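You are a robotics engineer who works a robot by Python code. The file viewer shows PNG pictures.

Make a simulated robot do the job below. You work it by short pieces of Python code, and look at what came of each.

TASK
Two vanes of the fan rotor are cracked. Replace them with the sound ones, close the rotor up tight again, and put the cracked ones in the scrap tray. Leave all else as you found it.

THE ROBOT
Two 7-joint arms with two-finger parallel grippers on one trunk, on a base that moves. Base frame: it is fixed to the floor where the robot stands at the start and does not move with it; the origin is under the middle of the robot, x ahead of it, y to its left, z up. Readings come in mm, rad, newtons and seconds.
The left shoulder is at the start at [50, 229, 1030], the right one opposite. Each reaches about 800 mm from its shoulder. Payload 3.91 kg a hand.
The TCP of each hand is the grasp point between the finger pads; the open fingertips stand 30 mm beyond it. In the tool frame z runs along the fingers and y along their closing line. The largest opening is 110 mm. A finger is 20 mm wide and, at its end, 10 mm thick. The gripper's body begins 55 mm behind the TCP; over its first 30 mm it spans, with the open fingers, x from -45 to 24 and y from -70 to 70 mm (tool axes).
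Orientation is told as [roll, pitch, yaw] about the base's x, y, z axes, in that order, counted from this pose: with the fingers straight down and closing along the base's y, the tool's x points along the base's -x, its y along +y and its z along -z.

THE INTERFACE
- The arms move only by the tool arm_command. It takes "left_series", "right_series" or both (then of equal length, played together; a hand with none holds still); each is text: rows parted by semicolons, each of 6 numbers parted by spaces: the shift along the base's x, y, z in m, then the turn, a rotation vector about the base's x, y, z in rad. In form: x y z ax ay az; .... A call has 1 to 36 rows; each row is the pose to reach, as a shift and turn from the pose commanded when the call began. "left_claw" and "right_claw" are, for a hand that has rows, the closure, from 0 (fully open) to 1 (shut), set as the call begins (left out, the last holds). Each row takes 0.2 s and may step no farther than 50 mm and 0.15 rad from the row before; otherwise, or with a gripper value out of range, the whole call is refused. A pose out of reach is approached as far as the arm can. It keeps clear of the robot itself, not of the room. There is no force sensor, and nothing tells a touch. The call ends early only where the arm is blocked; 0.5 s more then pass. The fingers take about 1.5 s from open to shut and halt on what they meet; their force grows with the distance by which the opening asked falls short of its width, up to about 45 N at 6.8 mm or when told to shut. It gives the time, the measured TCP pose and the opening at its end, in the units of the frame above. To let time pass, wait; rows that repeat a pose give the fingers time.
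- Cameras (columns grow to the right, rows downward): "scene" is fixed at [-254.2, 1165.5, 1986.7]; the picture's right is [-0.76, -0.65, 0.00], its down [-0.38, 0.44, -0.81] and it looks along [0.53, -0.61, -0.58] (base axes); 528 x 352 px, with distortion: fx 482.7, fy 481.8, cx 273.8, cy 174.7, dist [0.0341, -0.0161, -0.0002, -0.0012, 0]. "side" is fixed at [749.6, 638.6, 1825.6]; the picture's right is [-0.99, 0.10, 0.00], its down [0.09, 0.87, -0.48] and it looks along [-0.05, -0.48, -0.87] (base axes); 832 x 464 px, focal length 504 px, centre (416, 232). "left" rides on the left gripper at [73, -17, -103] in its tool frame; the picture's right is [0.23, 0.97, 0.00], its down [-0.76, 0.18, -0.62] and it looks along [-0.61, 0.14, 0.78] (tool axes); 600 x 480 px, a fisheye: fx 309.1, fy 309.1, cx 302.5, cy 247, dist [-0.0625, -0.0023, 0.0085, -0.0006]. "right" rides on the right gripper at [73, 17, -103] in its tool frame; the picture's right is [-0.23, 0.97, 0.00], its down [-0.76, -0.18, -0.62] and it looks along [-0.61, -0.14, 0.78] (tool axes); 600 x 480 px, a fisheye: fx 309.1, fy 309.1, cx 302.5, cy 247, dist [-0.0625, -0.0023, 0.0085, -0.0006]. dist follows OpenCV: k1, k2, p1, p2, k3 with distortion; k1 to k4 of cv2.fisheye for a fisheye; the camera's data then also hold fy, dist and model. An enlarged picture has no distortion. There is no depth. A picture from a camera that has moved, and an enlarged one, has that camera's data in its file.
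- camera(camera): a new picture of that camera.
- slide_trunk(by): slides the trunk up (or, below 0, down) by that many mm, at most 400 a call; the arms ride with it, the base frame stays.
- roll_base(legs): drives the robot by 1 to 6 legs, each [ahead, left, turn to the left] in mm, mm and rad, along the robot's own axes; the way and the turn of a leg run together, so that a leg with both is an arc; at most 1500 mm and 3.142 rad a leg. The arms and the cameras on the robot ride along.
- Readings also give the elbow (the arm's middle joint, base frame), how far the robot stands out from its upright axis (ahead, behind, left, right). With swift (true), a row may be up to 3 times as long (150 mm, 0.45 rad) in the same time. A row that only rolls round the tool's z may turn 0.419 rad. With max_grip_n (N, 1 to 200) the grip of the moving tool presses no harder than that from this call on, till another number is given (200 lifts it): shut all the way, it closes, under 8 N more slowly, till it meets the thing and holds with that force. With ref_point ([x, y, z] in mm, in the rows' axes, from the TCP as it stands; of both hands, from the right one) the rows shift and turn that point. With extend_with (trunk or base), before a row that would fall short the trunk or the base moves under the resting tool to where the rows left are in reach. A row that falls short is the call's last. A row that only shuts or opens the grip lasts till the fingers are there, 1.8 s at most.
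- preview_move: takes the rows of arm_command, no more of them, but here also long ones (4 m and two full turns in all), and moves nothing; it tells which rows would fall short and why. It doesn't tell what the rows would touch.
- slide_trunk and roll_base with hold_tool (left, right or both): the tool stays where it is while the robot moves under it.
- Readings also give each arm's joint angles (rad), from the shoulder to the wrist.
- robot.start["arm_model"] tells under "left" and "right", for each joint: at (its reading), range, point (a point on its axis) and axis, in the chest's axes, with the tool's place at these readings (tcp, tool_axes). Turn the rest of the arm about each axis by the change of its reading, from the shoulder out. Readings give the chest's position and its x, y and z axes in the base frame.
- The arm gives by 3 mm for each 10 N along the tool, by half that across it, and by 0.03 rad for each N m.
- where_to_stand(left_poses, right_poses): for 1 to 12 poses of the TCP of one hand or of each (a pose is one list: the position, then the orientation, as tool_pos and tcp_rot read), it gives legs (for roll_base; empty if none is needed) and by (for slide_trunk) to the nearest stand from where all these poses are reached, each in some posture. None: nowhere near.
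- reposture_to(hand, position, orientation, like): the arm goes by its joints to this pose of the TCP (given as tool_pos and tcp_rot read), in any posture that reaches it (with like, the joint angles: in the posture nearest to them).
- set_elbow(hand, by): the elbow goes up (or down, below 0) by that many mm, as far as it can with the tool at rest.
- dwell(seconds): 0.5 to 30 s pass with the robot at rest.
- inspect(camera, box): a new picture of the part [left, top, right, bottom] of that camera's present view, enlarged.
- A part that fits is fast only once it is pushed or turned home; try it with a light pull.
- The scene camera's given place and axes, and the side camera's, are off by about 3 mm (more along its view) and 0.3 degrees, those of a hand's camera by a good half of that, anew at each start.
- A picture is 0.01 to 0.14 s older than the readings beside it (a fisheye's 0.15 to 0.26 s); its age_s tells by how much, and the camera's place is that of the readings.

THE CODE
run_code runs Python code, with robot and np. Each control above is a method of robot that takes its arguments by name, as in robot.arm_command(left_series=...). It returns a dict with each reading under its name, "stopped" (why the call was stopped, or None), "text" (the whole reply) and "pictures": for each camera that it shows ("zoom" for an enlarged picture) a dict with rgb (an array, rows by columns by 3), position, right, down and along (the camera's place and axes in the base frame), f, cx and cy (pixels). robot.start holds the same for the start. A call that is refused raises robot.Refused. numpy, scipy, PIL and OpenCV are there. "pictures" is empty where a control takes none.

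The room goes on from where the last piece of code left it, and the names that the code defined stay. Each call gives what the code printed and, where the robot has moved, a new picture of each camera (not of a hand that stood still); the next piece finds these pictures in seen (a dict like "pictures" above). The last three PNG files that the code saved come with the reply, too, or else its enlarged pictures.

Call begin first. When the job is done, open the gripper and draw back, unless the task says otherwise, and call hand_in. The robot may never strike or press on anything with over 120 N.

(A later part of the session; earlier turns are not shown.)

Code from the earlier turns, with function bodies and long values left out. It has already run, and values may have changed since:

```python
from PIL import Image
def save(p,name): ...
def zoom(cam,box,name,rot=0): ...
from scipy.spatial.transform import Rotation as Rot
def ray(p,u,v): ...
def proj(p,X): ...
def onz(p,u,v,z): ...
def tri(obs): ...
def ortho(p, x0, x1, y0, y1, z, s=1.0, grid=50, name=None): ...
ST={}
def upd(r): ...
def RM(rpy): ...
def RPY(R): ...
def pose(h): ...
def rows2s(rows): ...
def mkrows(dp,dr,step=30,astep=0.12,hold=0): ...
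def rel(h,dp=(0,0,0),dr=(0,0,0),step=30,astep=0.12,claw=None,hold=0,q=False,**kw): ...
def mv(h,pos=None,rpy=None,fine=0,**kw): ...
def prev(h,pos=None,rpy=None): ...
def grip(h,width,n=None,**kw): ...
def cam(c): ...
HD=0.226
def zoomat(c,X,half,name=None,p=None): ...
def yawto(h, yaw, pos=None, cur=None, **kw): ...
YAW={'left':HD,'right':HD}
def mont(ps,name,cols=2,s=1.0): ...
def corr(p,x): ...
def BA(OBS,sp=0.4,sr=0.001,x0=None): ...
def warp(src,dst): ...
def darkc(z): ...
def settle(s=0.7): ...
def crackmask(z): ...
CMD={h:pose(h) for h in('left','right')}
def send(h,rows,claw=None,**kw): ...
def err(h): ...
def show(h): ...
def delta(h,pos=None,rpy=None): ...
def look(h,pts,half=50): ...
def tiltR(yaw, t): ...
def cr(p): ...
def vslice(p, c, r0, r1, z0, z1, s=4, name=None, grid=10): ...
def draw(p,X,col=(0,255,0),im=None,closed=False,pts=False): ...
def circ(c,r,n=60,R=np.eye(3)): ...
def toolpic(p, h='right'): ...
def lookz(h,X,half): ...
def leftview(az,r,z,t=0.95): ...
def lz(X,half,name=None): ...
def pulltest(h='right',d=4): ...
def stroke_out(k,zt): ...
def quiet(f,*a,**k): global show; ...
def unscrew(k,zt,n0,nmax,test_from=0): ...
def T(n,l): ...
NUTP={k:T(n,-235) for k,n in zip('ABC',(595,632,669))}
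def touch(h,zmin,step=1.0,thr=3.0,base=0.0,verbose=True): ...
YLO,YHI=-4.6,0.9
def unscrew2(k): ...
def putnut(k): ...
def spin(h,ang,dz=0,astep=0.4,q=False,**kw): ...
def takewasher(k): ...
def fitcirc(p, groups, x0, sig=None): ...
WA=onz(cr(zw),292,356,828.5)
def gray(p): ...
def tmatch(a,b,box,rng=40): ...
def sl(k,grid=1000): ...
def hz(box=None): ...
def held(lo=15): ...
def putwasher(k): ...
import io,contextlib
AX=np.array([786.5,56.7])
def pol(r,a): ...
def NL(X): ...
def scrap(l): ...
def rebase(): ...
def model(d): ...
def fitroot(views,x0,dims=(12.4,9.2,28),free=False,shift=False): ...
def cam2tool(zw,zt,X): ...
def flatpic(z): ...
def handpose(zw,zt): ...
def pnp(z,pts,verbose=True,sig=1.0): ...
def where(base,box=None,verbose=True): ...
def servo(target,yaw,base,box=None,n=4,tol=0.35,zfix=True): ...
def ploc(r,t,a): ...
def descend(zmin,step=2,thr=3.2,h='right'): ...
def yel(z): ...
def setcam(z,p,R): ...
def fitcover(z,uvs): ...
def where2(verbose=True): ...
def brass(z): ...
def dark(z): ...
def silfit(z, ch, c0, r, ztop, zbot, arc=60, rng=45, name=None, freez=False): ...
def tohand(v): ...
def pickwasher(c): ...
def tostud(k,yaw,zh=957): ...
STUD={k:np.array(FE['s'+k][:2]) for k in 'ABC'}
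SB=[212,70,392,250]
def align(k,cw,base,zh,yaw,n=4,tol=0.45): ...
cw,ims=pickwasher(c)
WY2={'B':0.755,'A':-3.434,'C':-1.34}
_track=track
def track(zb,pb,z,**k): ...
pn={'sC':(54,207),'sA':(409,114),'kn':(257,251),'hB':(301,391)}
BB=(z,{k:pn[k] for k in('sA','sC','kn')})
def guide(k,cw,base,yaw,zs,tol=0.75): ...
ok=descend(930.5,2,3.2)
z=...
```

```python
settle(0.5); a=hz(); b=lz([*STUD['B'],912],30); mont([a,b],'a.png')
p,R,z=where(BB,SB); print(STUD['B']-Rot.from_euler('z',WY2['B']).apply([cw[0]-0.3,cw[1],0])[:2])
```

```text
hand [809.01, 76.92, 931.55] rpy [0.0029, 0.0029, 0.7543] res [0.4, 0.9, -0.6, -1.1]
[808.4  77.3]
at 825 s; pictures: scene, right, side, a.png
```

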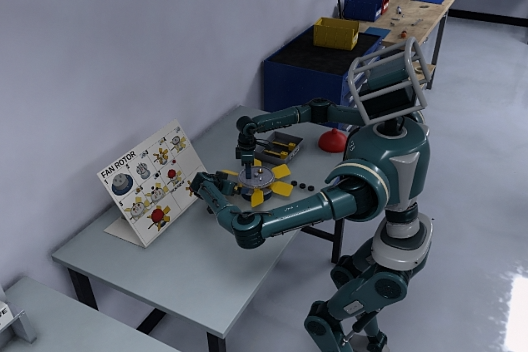

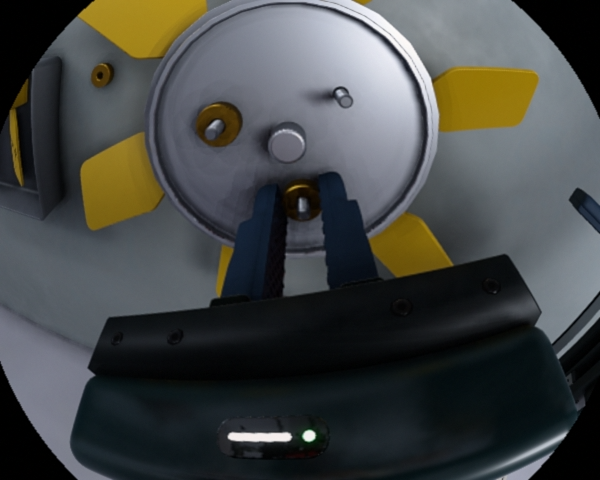

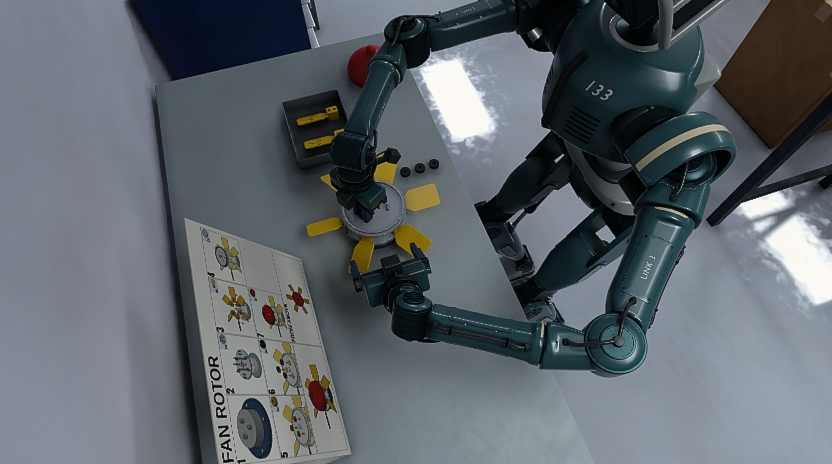

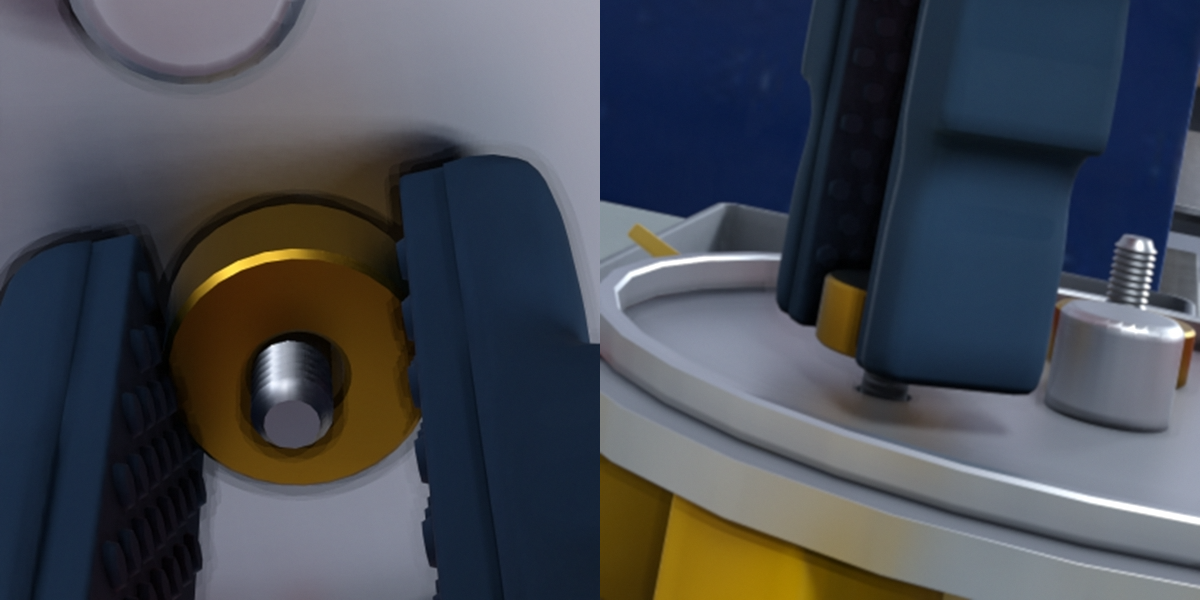

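```python
show('right'); ok=descend(930.3,1,3.2); settle(0.5)
grip('right',29); rel('right',[0,0,35],step=5,q=True); settle(); lz([*AX,912],40,'b.png')
yawto('right',-1.34,[*WA[:2],966],claw=1-30/110,q=True); mv('right',[*WA[:2],900],step=14,q=True); settle(); lz([*WA[:2],890],60,'c.png')
mv('right',[*WA[:2],868],step=8); settle()
z=hz([252,130,352,230]); zt_=ST['right_tool_pos'][2]
c,rr,res,im=silfit(z,brass,[0,0],9.9,827.4-zt_,820.6-zt_,arc=80); Image.fromarray(im).save('a.png')
```

```text
right [808.3  77.4 932.4] 0.004 0.000 0.756 w 18.1 err [-0.6  0.1  0.4  2.9  2.7  1. ] j 1.44 0.14 -1.46 1.13 -1.73 1.60 -2.69 t 825.4 
931.0:-0.2 930.3:0.5
right [806.1  77.8 930.8] 0.004 0.000 0.756 w 18.1 err [-2.8  0.5  0.5  2.9  2.7  1. ] j 1.44 0.14 -1.46 1.13 -1.73 1.60 -2.68 t 826.2 
right [806.   77.8 930.9] 0.004 0.000 0.756 w 29.0 err [-2.9  0.5  0.6  2.9  2.7  1. ] j 1.44 0.14 -1.46 1.13 -1.73 1.60 -2.69 t 827.3 
right [817.1 -93.7 867.8] 0.005 0.000 -1.341 w 29.0 err [-3.6 -0.  -0.2  1.1 -4.9 -1. ] j 1.25 0.64 -1.41 1.51 -1.83 1.52 -0.71 t 837.1 
fit [-0.05, 1.46, 0.0] r 9.99 res 0.29
at 838 s; pictures: scene, right, side, b.png, c.png, a.png
```

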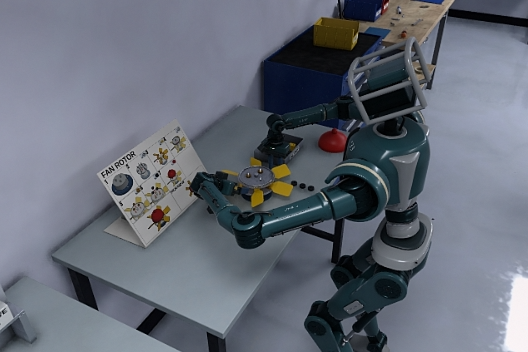

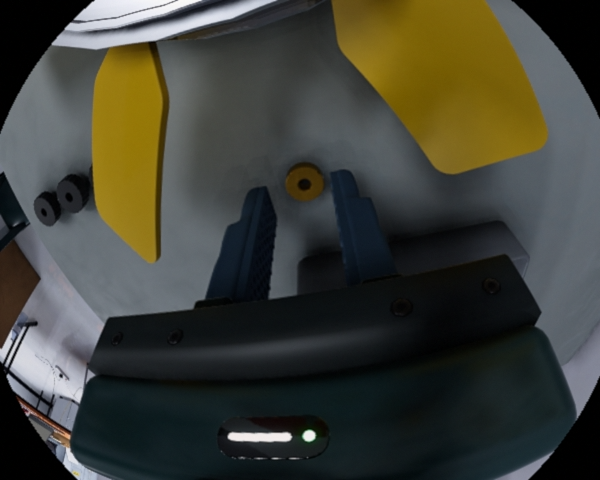

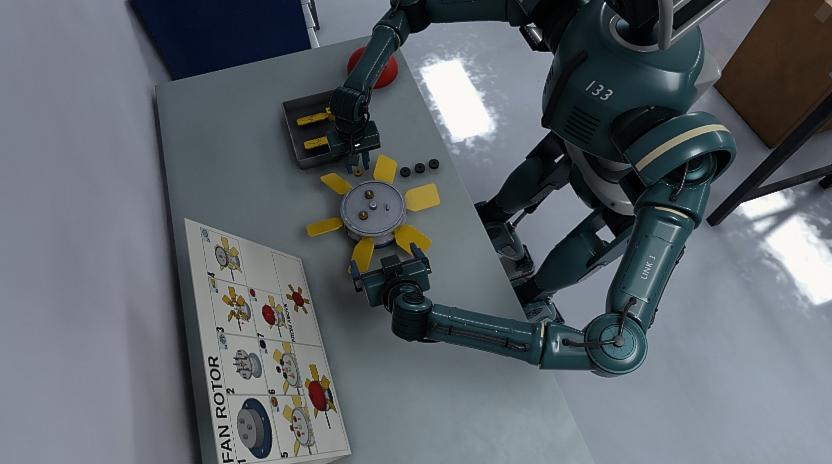

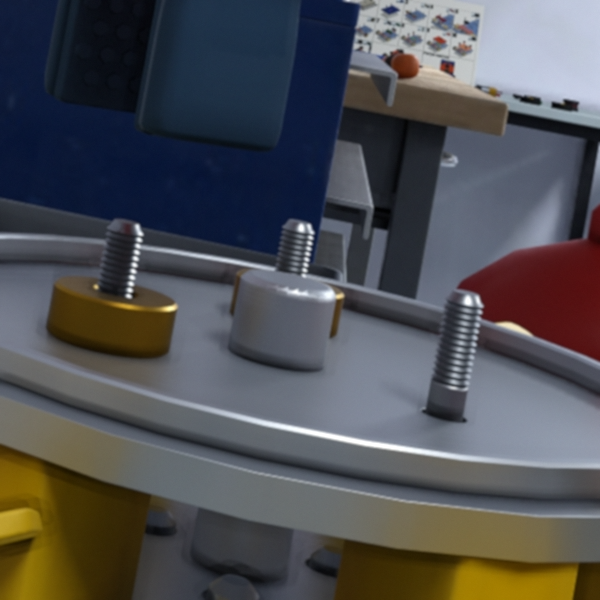

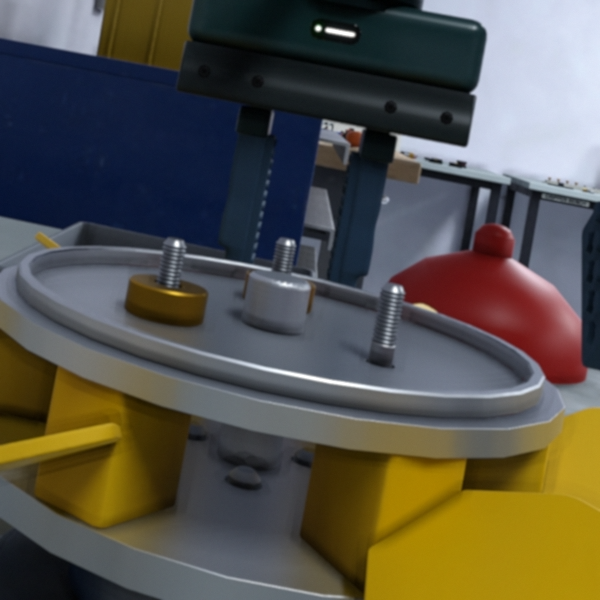

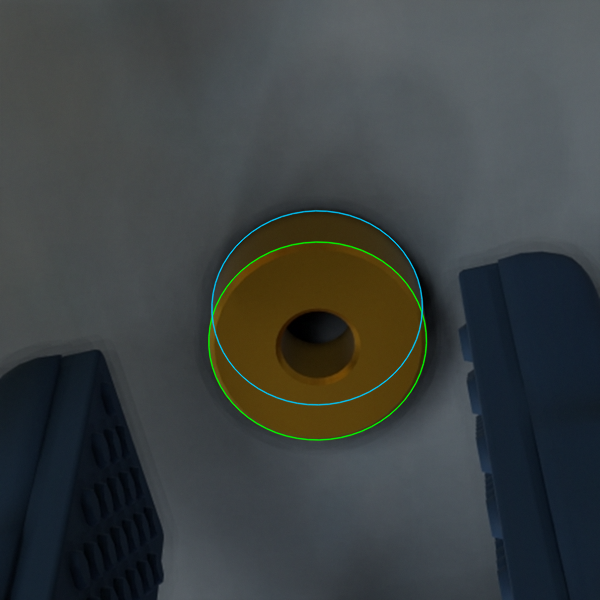

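```python
cw,ims=pickwasher(c); mont(ims,'a.png')
tostud('A',WY2['A'],954); z=hz(SB); save(z,'b.png'); L=lz([*STUD['A'],922],35,'c.png')
```

```text
852.0:-0.8 851.0:-1.1 850.0:-0.4 849.0:0.6 848.0:1.6 847.0:2.6
contact at 849.6
fit [1.18, -1.78, 0.0] r 10.07 res 0.22
right [819.4 -90.8 849.7] -0.002 -0.001 -1.341 w 18.9 err [-2.7  2.2  0.9 -1.4  1.7 -1. ] j 1.23 0.62 -1.42 1.47 -1.84 1.49 -0.73 t 844.3 
fit [1.14, -0.01, 0.0] r 10.08 res 0.09
right [820.  -92.6 857.2] -0.002 -0.001 -1.341 w 18.9 err [-2.1  0.4 -1.6 -1.4  1.7 -1. ] j 1.24 0.62 -1.41 1.48 -1.83 1.51 -0.73 t 846.9 
right [755.1  67.1 953.8] 0.004 0.001 2.856 w 18.6 err [-2.   1.5 -0.2 -4.1  0.2  6.8] j 1.34 0.21 -1.29 1.43 -1.83 1.77 1.68 t 856.5
at 857 s; pictures: scene, right, side, a.png, b.png, c.png
```

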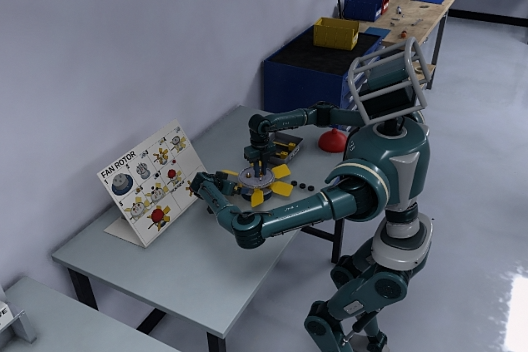

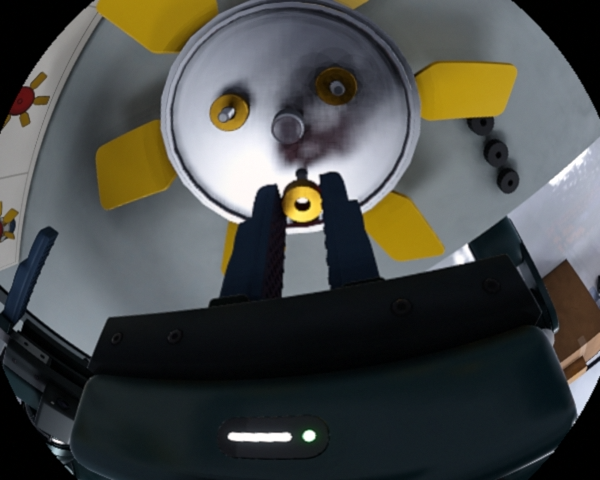

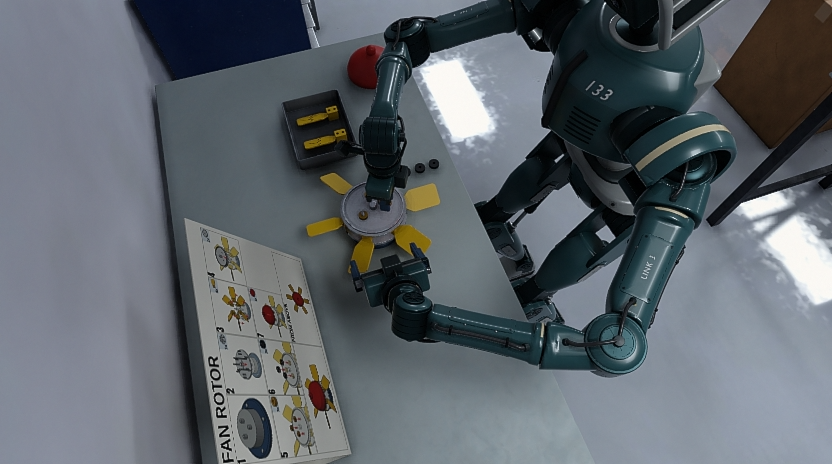

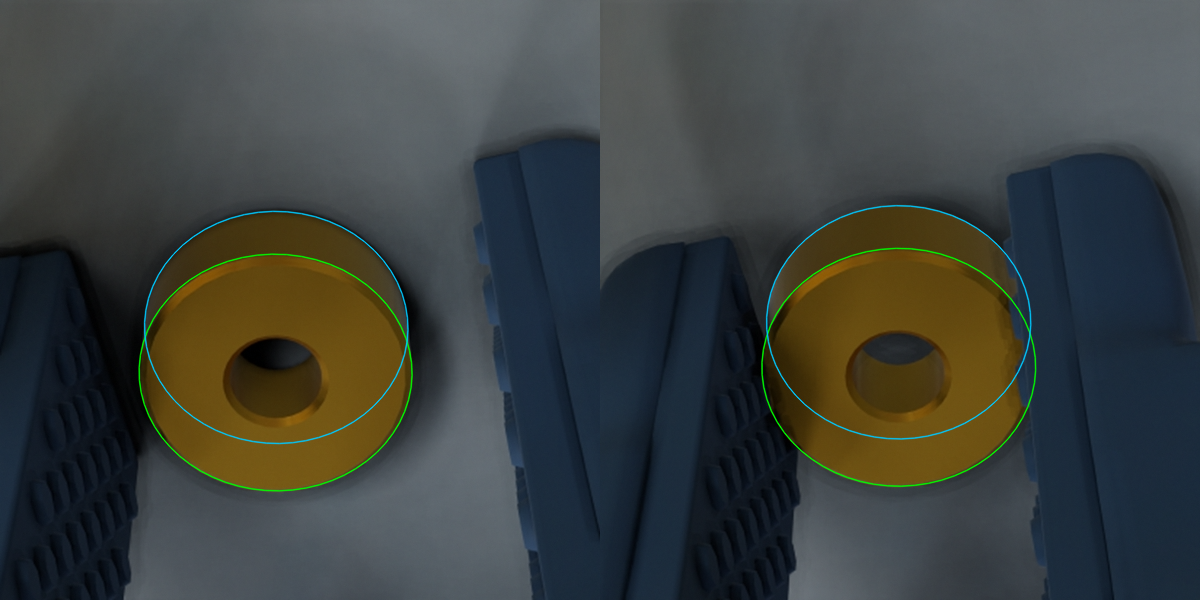

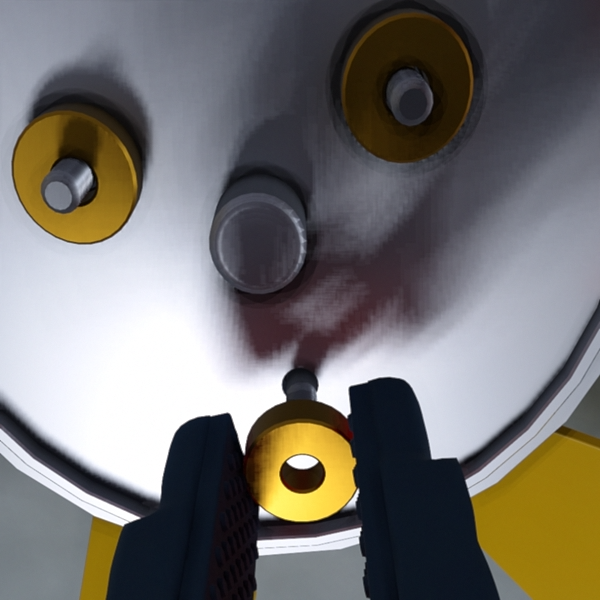

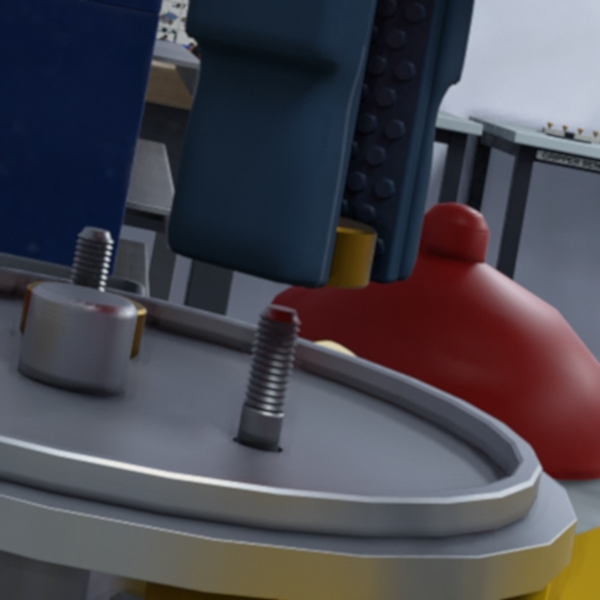

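```python
pn={'sB':(58,196),'sC':(411,104),'kn':(258,244),'hA':(301,386)}
p,R=pnp(z,pn); BA_=(z,{k:pn[k] for k in('sB','sC','kn')})
ok=guide('A',cw-[0.3,0,0],BA_,WY2['A'],[951,948.5,946])
save(hz(),'a.png')
```

```text
hand [756.34, 66.04, 953.84] rpy [0.0024, 0.0017, 2.8519] res [-0.9, 0.4, 0.9, 1.2, 0.2, -0.2, -0.3, -2.3]
z 954.5 off 1.43 -0.67 err [-2.   1.5 -0.3]
z 953.2 off 0.75 -1.43 err [-1.5  2.1 -0.5]
z 954.2 off 0.78 0.20 err [-1.7  1.1 -0.1]
z 954.1 off 0.36 -0.18 err [-1.6  1.3 -0.4]
z 950.9 off 0.79 0.31 err [-2.3  0.2 -0.8]
z 950.9 off -0.57 0.25 err [-1.8  0.4 -0.9]
z 948.8 off -0.52 0.21 err [-2.4  0.5  0.5]
z 945.1 off -0.07 -0.05 err [-0.8  0.9 -0.8] cmd [758.5  64.9 946. ]
at 866 s; pictures: scene, right, side, a.png
```

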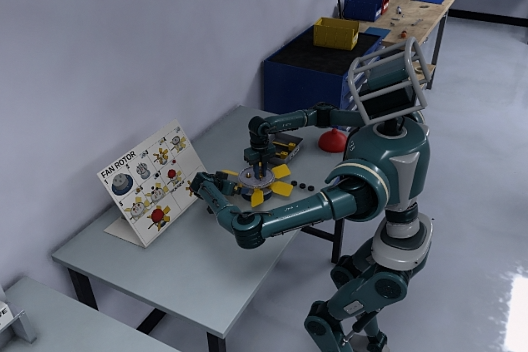

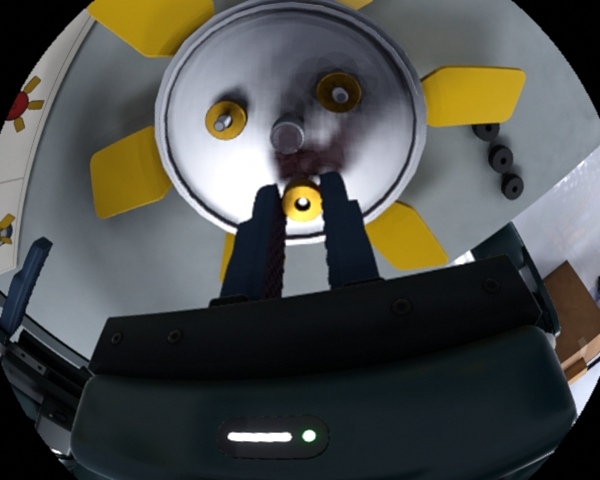

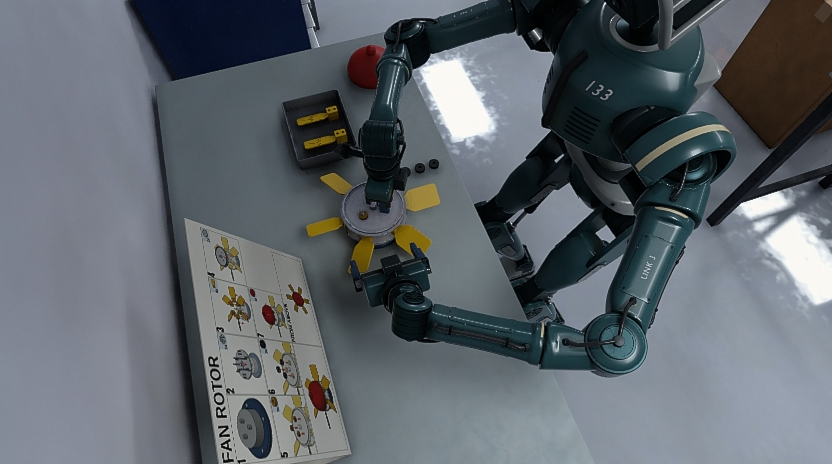

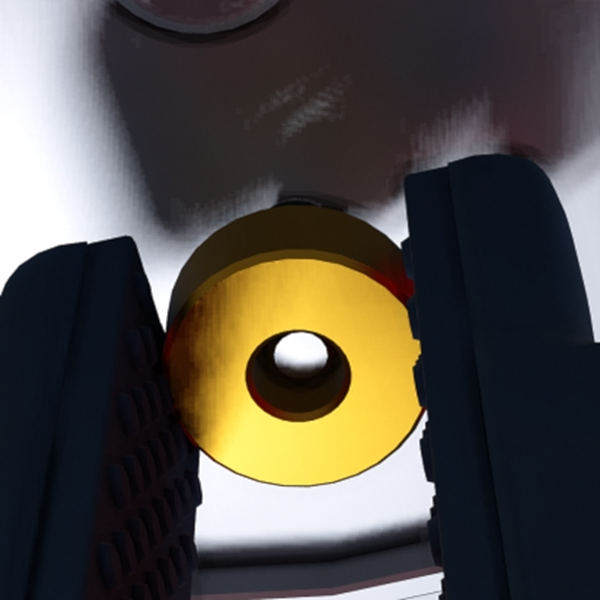

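```python
ok=descend(930.5,2,3.2)
if not ok: settle(1.5); show('right'); ok=descend(930.5,1,3.6)
assert ok
grip('right',29); rel('right',[0,0,35],step=5,q=True); settle(); LW=lz([*AX,912],40,'b.png')
CMD['right']=(CMD['right'][0]+[-1.2,0.6,-0.3],CMD['right'][1])
yawto('right',HD,[*NUTP['C'],966],claw=1-35/110,astep=0.14,q=True); mv('right',[*NUTP['C'],874],step=14); settle()
z=hz([252,130,352,230]); zt_=ST['right_tool_pos'][2]
c,rr,res,im=silfit(z,dark,[0,0],12.5,834-zt_,825.3-zt_,arc=80); Image.fromarray(im).save('a.png')
```

```text
944.0:0.5 942.0:-0.5 940.0:0.8 938.0:-0.8 936.0:-0.6 934.0:1.6 932.0:-0.6 930.5:-1.3
right [756.4  66.3 929.2] 0.004 -0.001 2.856 w 18.6 err [-2.1  1.4 -1.3 -3.5  2.1  6.8] j 1.31 0.22 -1.31 1.41 -1.86 1.73 1.66 t 870.4 
right [756.4  66.3 929.2] 0.004 -0.001 2.856 w 28.8 err [-2.1  1.4 -1.3 -3.5  2.1  6.8] j 1.31 0.22 -1.31 1.41 -1.86 1.73 1.66 t 871.0 
right [702.1 -80.3 874.8] 0.002 -0.001 0.229 w 34.9 err [-2.5 -1.2  0.8  2.2 -0.5  3. ] j 1.24 0.73 -1.48 1.96 -1.84 1.54 -1.91 t 881.7 
fit [2.54, 0.51, 0.0] r 12.64 res 1.17
at 882 s; pictures: scene, right, side, b.png, a.png
```

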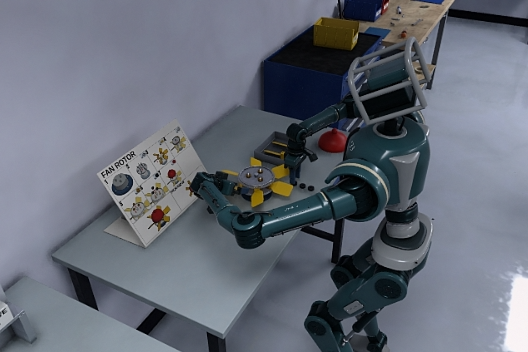

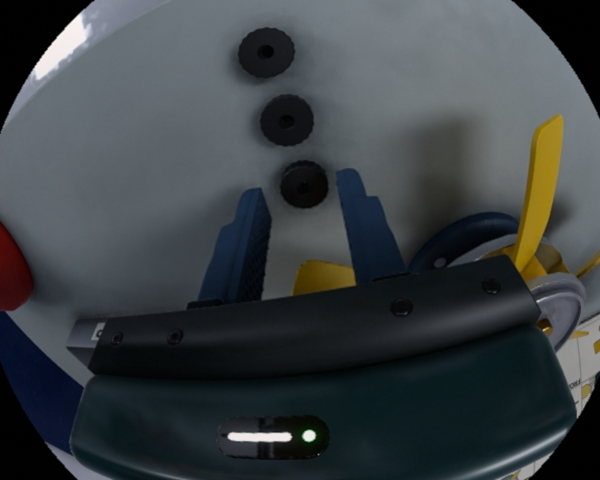

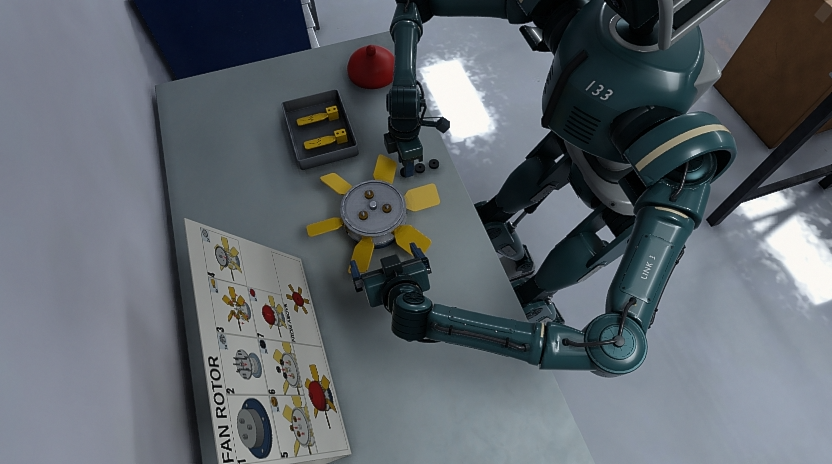

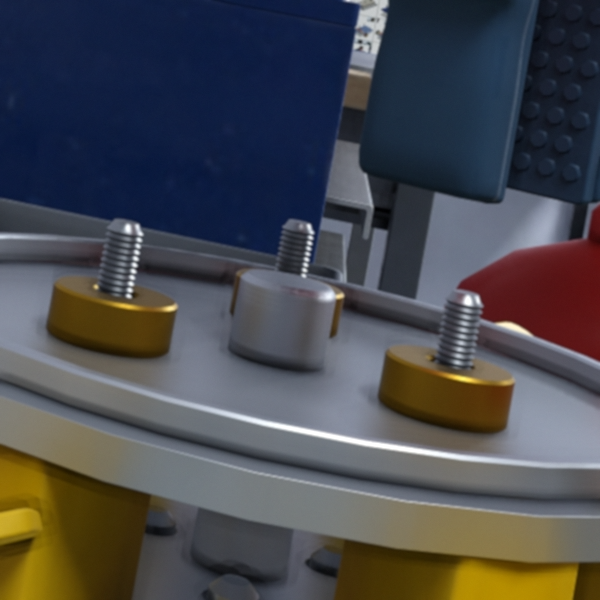

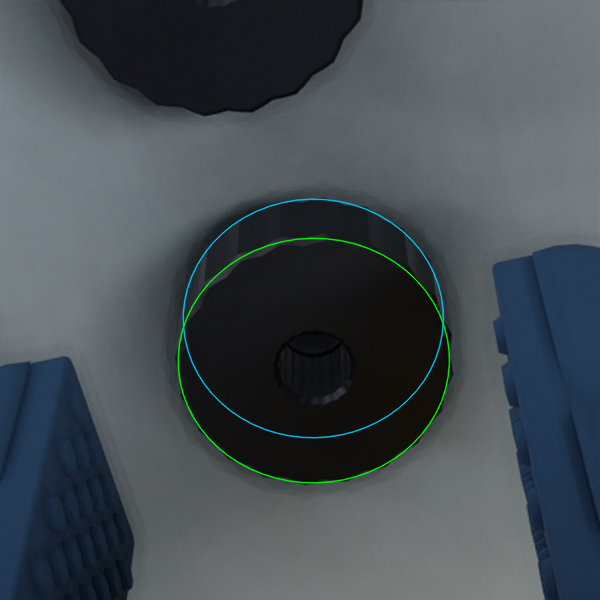

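```python
def picknut(c):
    rel('right',tohand([c[0],c[1],0]),q=True); p=CMD['right'][0]
    mv('right',[p[0],p[1],856.5],step=5,q=True); zs=[]
    for i in range(4):
        settle(0.6); z0=hz(); zs.append(ST['right_tool_pos'][2]); zt_=0.5*(np.mean(zs)+856.5)
        c0,_,_,im0=silfit(z0,dark,[0,0],12.6,834-zt_,825.3-zt_,arc=60,rng=35)
        if abs(c0[0])<0.6 and abs(c0[1])<1.0 or i==3: break
        rel('right',tohand([c0[0]*0.6,c0[1]*0.6,0]),q=True)
    grip('right',0,n=25); settle(0.5); rel('right',[0,0,12],step=2,q=True); held(); settle(0.8)
    z=hz(); c1,_,res,im=silfit(z,dark,c0[:2],12.6,834-zt_,825.3-zt_,arc=40,rng=25); show('right')
    print('nut top in hand',834.3-zt_)
    return c1,[im0,im],zt_
cn,ims,zg=picknut(c); mont(ims,'a.png')
p=CMD['right'][0]; mv('right',[p[0],p[1],975],step=12,q=True); held()
yawto('right',0.755,[*STUD['C'],975],step=12,astep=0.1,q=True); held()
mv('right',[*STUD['C'],961],step=3); settle()
z=hz(SB); save(z,'b.png'); L=lz([*STUD['C'],922],35,'c.png')
```

```text
fit [-0.88, -0.32, 0.0] r 12.60 res 1.86
fit [-1.01, -0.12, 0.0] r 12.59 res 1.66
fit [-0.97, -0.18, 0.0] r 12.60 res 1.70
fit [0.55, -0.65, 0.0] r 12.61 res 1.67
right [705.5 -78.1 855.1] 0.002 -0.001 0.229 w 24.6 err [ 0.1  0.7 -1.4  2.2 -0.5  3. ] j 1.21 0.72 -1.50 1.93 -1.88 1.51 -1.92 t 888.5 
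fit [0.16, 0.07, 0.0] r 12.55 res 1.50
right [704.8 -77.7 868.4] 0.002 -0.001 0.229 w 24.6 err [-0.6  1.1 -0.1  2.2 -0.5  3. ] j 1.23 0.72 -1.49 1.94 -1.86 1.53 -1.92 t 891.3 
nut top in hand -21.8125
right [792.3  27.1 959.9] 0.000 0.001 0.756 w 24.6 err [-1.2  0.3 -1.1 -0.7  0.7  1. ] j 1.46 0.33 -1.41 1.39 -1.70 1.67 -2.62 t 897.8
at 899 s; pictures: scene, right, side, a.png, b.png, c.png
```

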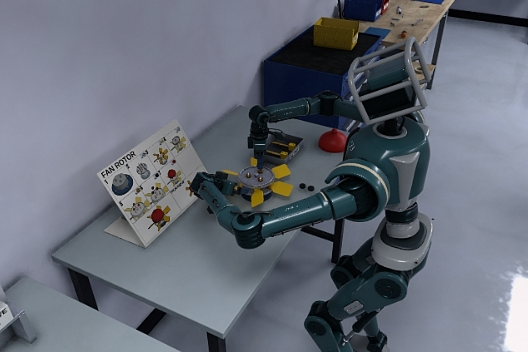

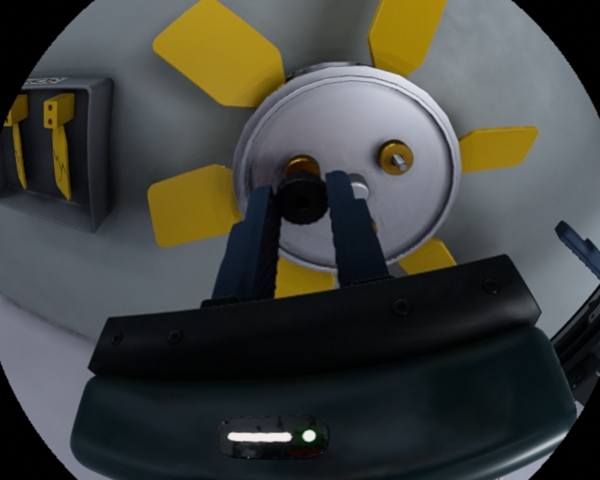

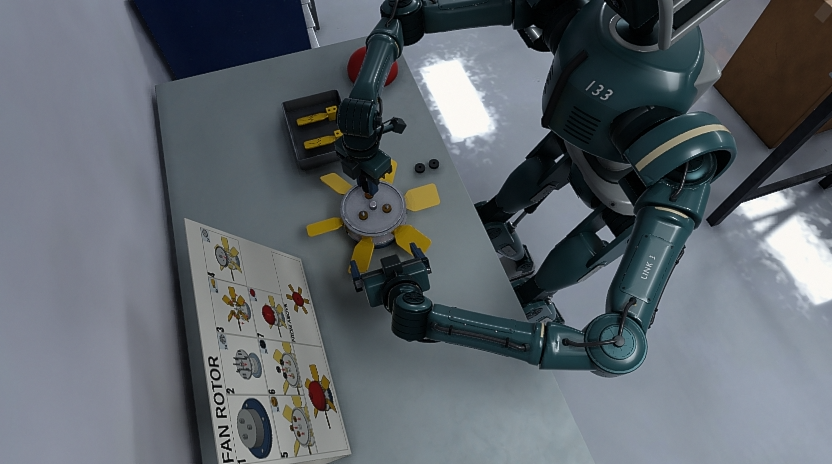

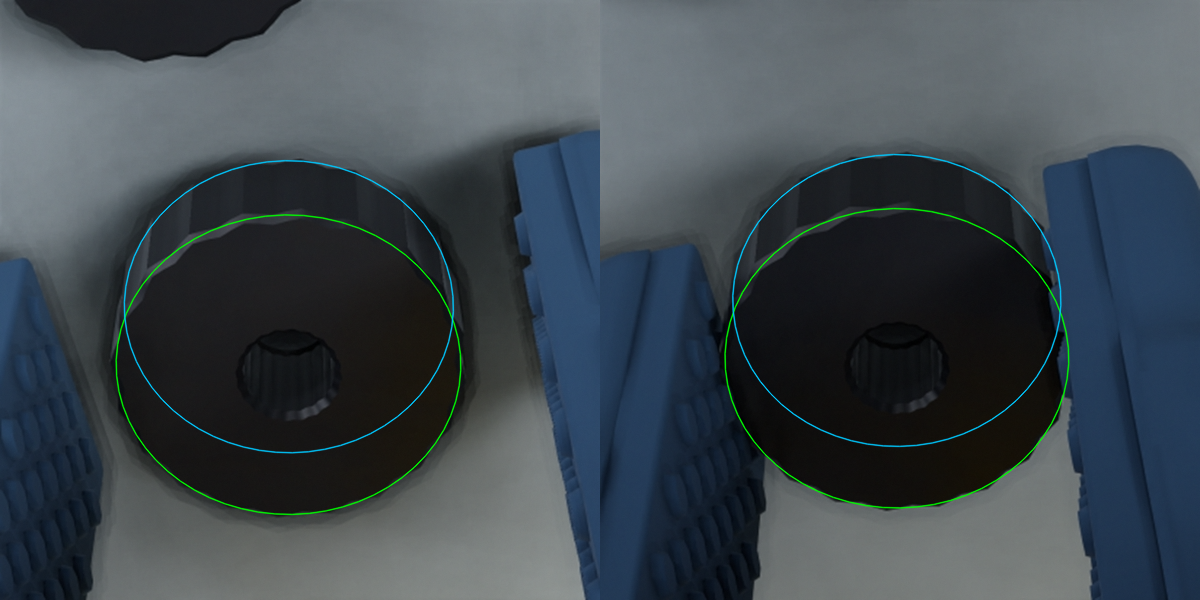

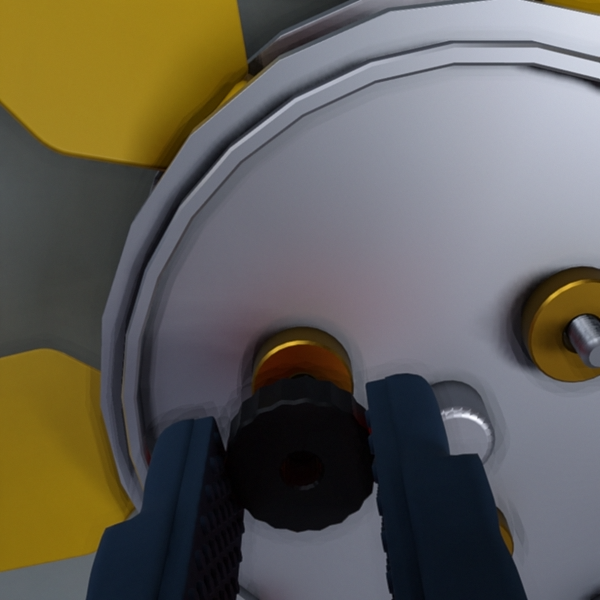

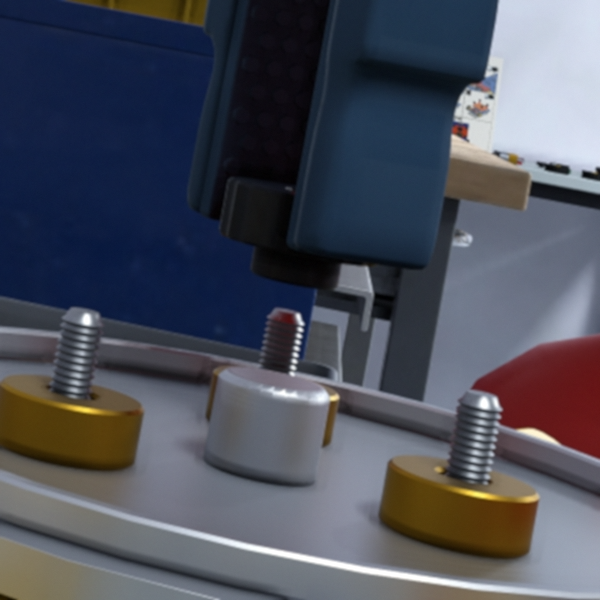

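```python
yawto('right',WY2['C'],[*STUD['C'],960],astep=0.1); settle()
z=hz(SB); save(z,'b.png'); L=lz([*STUD['C'],922],30); vslice(L,STUD['C'],-25,25,905,950,10,'c.png',grid=5)
```

```text
right [792.4  27.8 960.1] -0.001 -0.002 -1.339 w 24.6 err [-1.1  1.   0.1 -2.2  0.5  1. ] j 1.41 0.32 -1.34 1.39 -1.76 1.72 -0.53 t 903.1
at 904 s; pictures: scene, right, side, b.png, c.png
```

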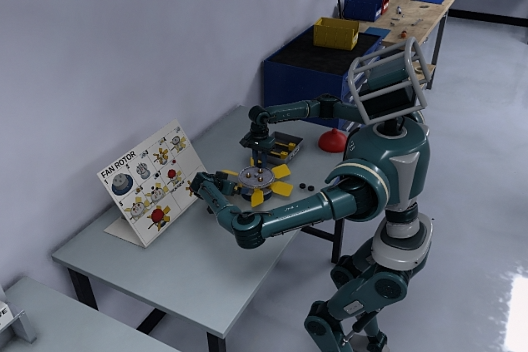

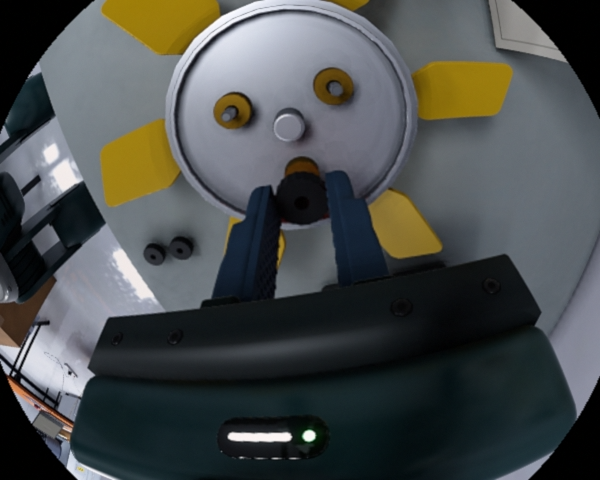

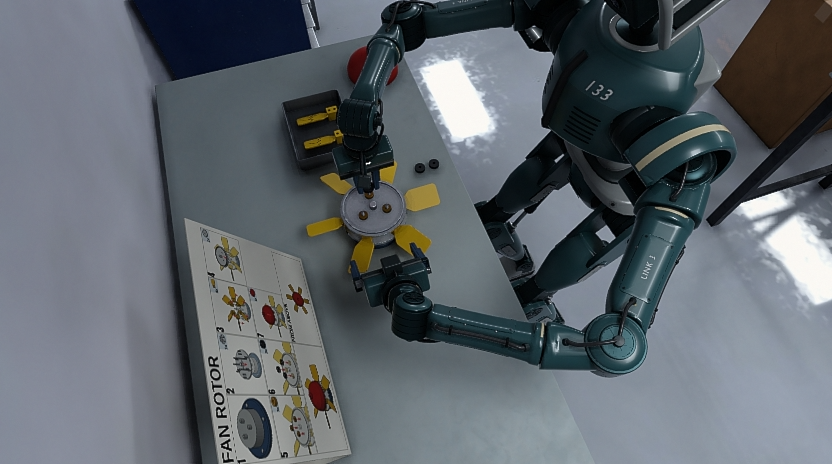

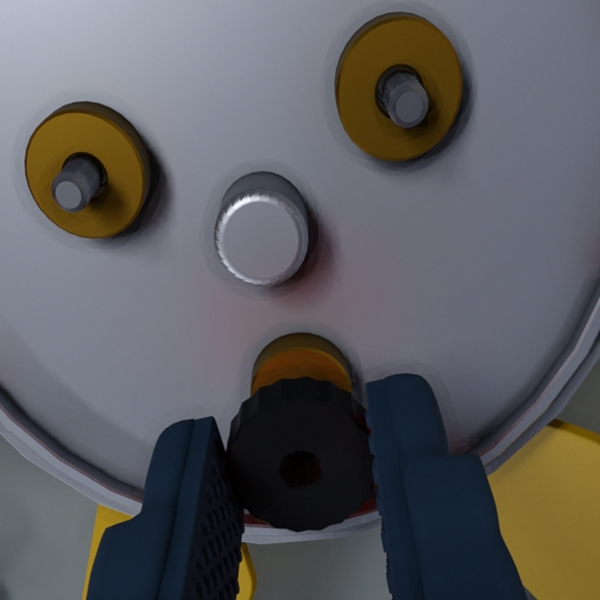

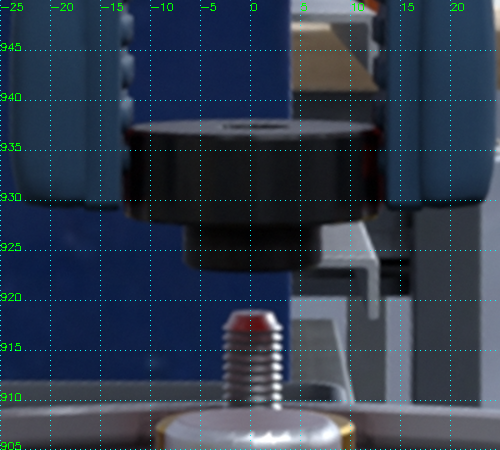

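```python
pn={'sA':(68,195),'sB':(409,109),'kn':(261,239)}
p,R=pnp(z,pn); BC=(z,pn)
ok=guide('C',cn,BC,WY2['C'],[956.5,954,951.5])
if ok: descend(943,1,2.4)
settle(); L=lz([*STUD['C'],922],30); a=vslice(L,STUD['C'],-25,25,900,950,12,grid=5); mont([hz(),a],'a.png')
```

```text
hand [793.41, 27.24, 959.73] rpy [-0.0005, -0.0005, -1.3357] res [0.2, -0.3, -0.3, -1.1, 0.0, 1.6]
z 959.8 off -0.03 -0.32 err [-1.2  1.   0.2]
z 955.7 off 0.10 -0.32 err [-0.9  1.7 -0.6]
z 953.9 off -0.07 -0.36 err [-0.1  0.4 -0.4]
z 950.9 off 0.05 -0.27 err [-1.   1.2 -1.2] cmd [793.5  26.5 951.5]
950.5:-1.5 949.5:-0.7 948.5:0.3 947.5:0.2 946.5:1.2 945.5:2.2 944.5:3.2
right [792.1  25.9 947.7] 0.002 -0.002 -1.337 w 24.2 err [-1.4 -0.6  3.2 -1.5 -2.4  3. ] j 1.39 0.32 -1.35 1.39 -1.77 1.70 -0.53 t 911.0
at 912 s; pictures: scene, right, side, a.png
```

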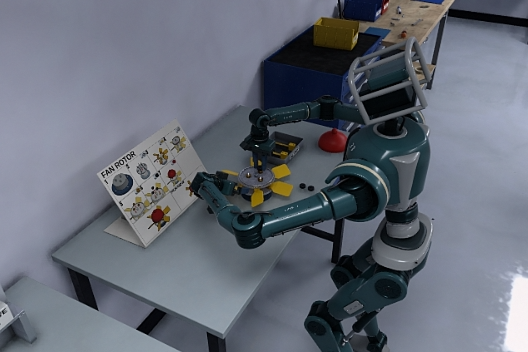

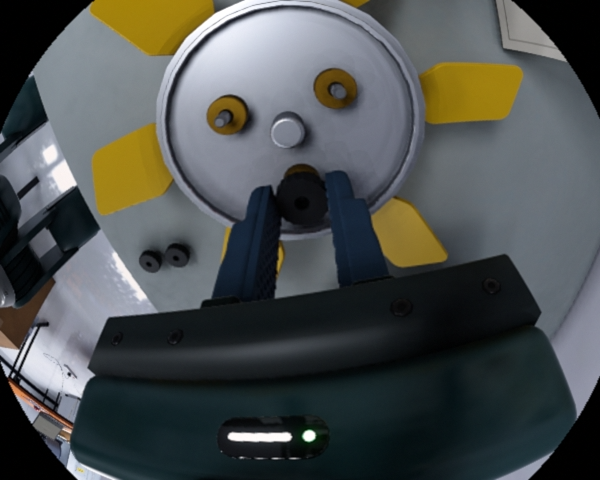

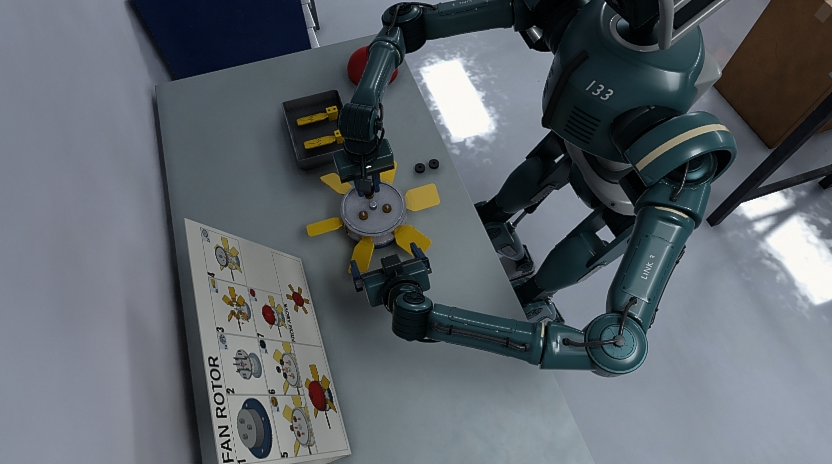

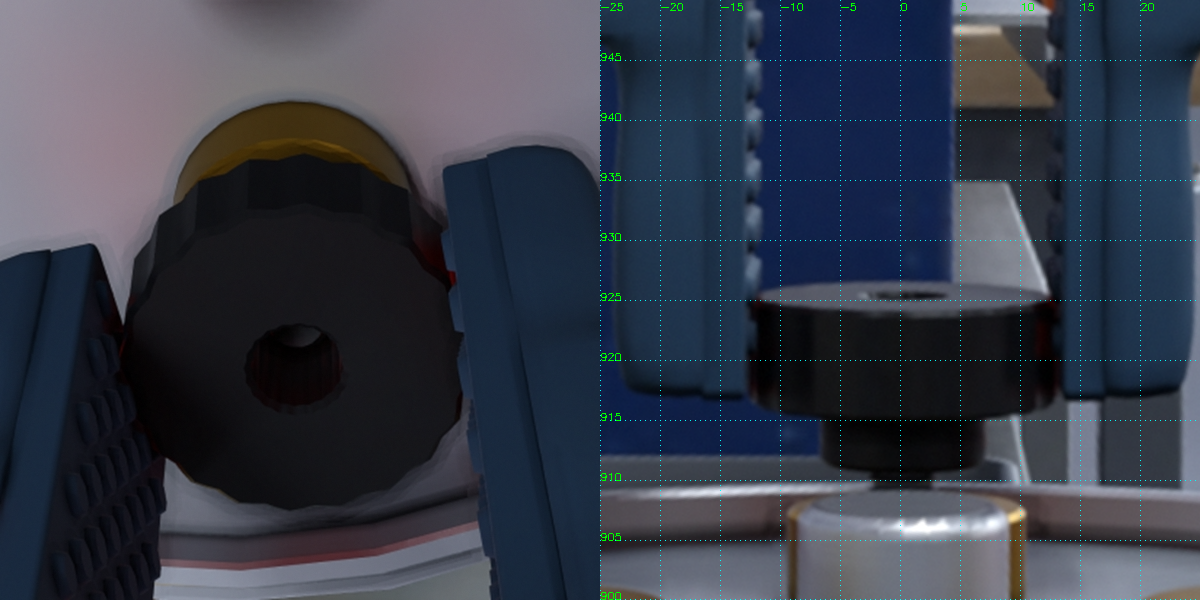

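```python
rel('right',[0,0,1.5],q=True)
spin('right',YLO-YAW['right'],dz=-0.5,astep=0.2); settle(0.5)
z0=CMD['right'][0][2]; rel('right',[0,0,ST['right_tool_pos'][2]-z0],q=True)
print('pull',pulltest()); rel('right',[0,0,-4],step=2,q=True); settle(0.5); show('right')
L=lz([*STUD['C'],922],30); vslice(L,STUD['C'],-25,25,900,950,12,'a.png',grid=5)
```

```text
right [792.8  26.2 947.2] -0.002 -0.003 1.690 w 24.1 err [-0.7 -0.3  1.7  3.2 -1.6  6.8] j 1.30 0.29 -1.20 1.40 -1.89 1.80 2.70 t 916.2 
pull 0.7999999999999545
right [793.5  27.3 947.6] -0.002 -0.004 1.686 w 24.1 err [-0.   0.8  0.4  4.2 -1.5  2.8] j 1.30 0.29 -1.20 1.39 -1.89 1.80 2.70 t 920.0
at 920 s; pictures: scene, right, side, a.png
```

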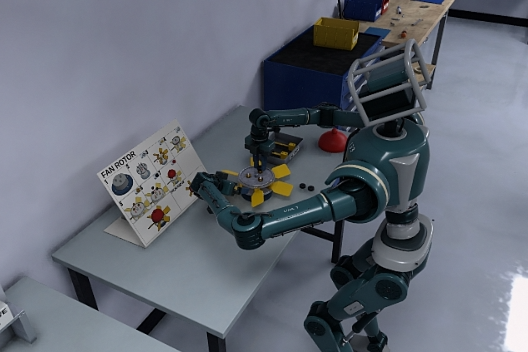

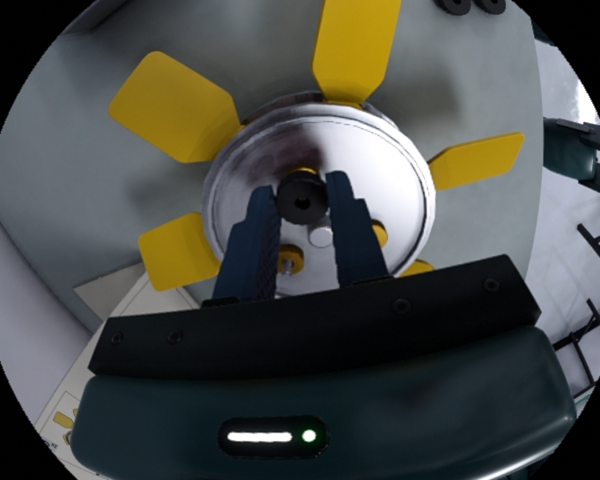

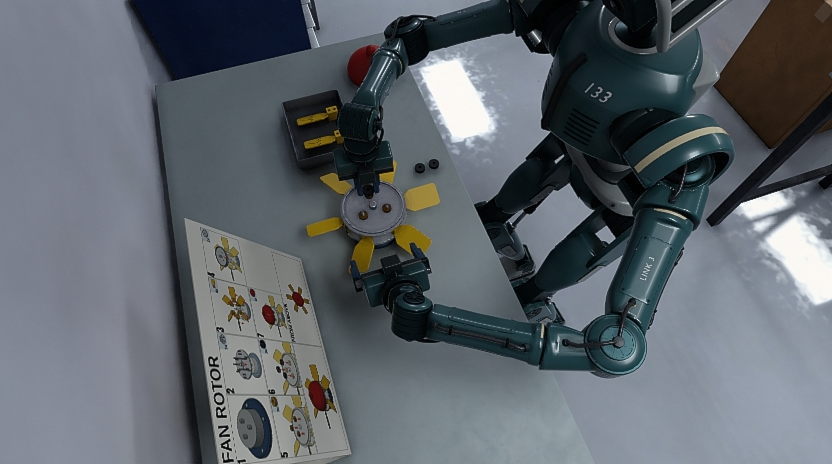

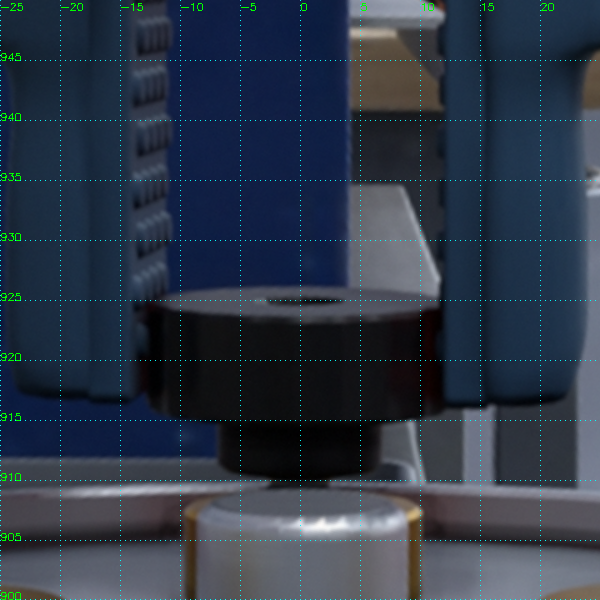

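```python
from scipy.ndimage import map_coordinates,gaussian_filter
def flute(z,ztop,c0=(0,0)):
    c,rr,res,im=quietp(silfit,z,dark,c0,12.6,ztop-0.3,ztop-9,arc=45,rng=25)
    q=flatpic(z); g=gaussian_filter(dark(z),1.0); v0=np.arctan2(-q['position'][1],-q['position'][0]); out=[]
    for base,zz in((v0,ztop-0.3),(v0+np.pi,ztop-9)):
        A=base+np.radians(np.arange(-40,40,1.0)); r=np.arange(11.5,14,0.02)
        X=np.stack([c[0]+np.outer(np.cos(A),r),c[1]+np.outer(np.sin(A),r),np.full((len(A),len(r)),zz)],-1)
        U=proj(q,X.reshape(-1,3)); v=map_coordinates(g,[U[:,1],U[:,0]],order=1).reshape(len(A),-1)
        e=r[3:-3][(v[:,:-6]-v[:,6:]).argmax(1)]; e=e-np.polyval(np.polyfit(A,e,2),A)
        out.append((e*np.exp(1j*NF*A)).mean())
    s=out[0]+out[1]
    return np.angle(s)/NF, 2*abs(s)/2, c, [np.degrees(np.angle(o)/NF) for o in out]
def quietp(f,*a,**k):
    with contextlib.redirect_stdout(io.StringIO()): return f(*a,**k)
z=hz()
for NF in (16,18,20,22,24): print(NF,flute(z,-22))
def stroke_in(k,zt,ang,force=None):
    quiet(grip,'right',34); spin('right',YHI-YAW['right'],q=True)
    mv('right',[*(STUD[k]+[0.4,-0.3]),zt],[0,0,YHI],q=True); quiet(grip,'right',0,force)
    if ang: spin('right',-ang,dz=-ang/6.283,astep=0.3,q=True)
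    print('err',err('right'),'w',ST['right_grip_width'],'j7',ST['right_joint angles'][6],ST['stopped'])
for i,zt in enumerate([947.8,947.0,946.1]): stroke_in('C',zt,5.5)
settle(); L=lz([*STUD['C'],922],30); vslice(L,STUD['C'],-25,25,900,950,12,'a.png',grid=5)
```

```text
16 (np.float64(-0.1212749537220913), np.float64(0.12303256053124526), array([0.2, 0.1, 0. ]), [np.float64(-7.4480322494017095), np.float64(-5.424809564205128)])
18 (np.float64(-0.16166417820191217), np.float64(0.057610164630415295), array([0.2, 0.1, 0. ]), [np.float64(-8.129493206192762), np.float64(5.046797378424027)])
20 (np.float64(0.027894694512733596), np.float64(0.03634716510533626), array([0.2, 0.1, 0. ]), [np.float64(-6.679078955253435), np.float64(1.7064186624331077)])
22 (np.float64(-0.03597285386025119), np.float64(0.05960345594846292), array([0.2, 0.1, 0. ]), [np.float64(-2.156884949288824), np.float64(-1.8298138788235736)])
24 (np.float64(-0.08979730234532275), np.float64(0.052988458662297254), array([0.2, 0.1, 0. ]), [np.float64(-3.9563092478730932), np.float64(6.782181831920146)])
err [-0.5  0.5 -0.2  4.5  4.5 -0.2] w 24.1 j7 2.707 None
err [-1.9 -0.2  2.6  0.5  5.1 -8.2] w 23.7 j7 2.716 None
err [-1.4  0.7  1.  -1.2  1.9 -3.2] w 23.3 j7 2.71 None
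at 949 s; pictures: scene, side, a.png
```

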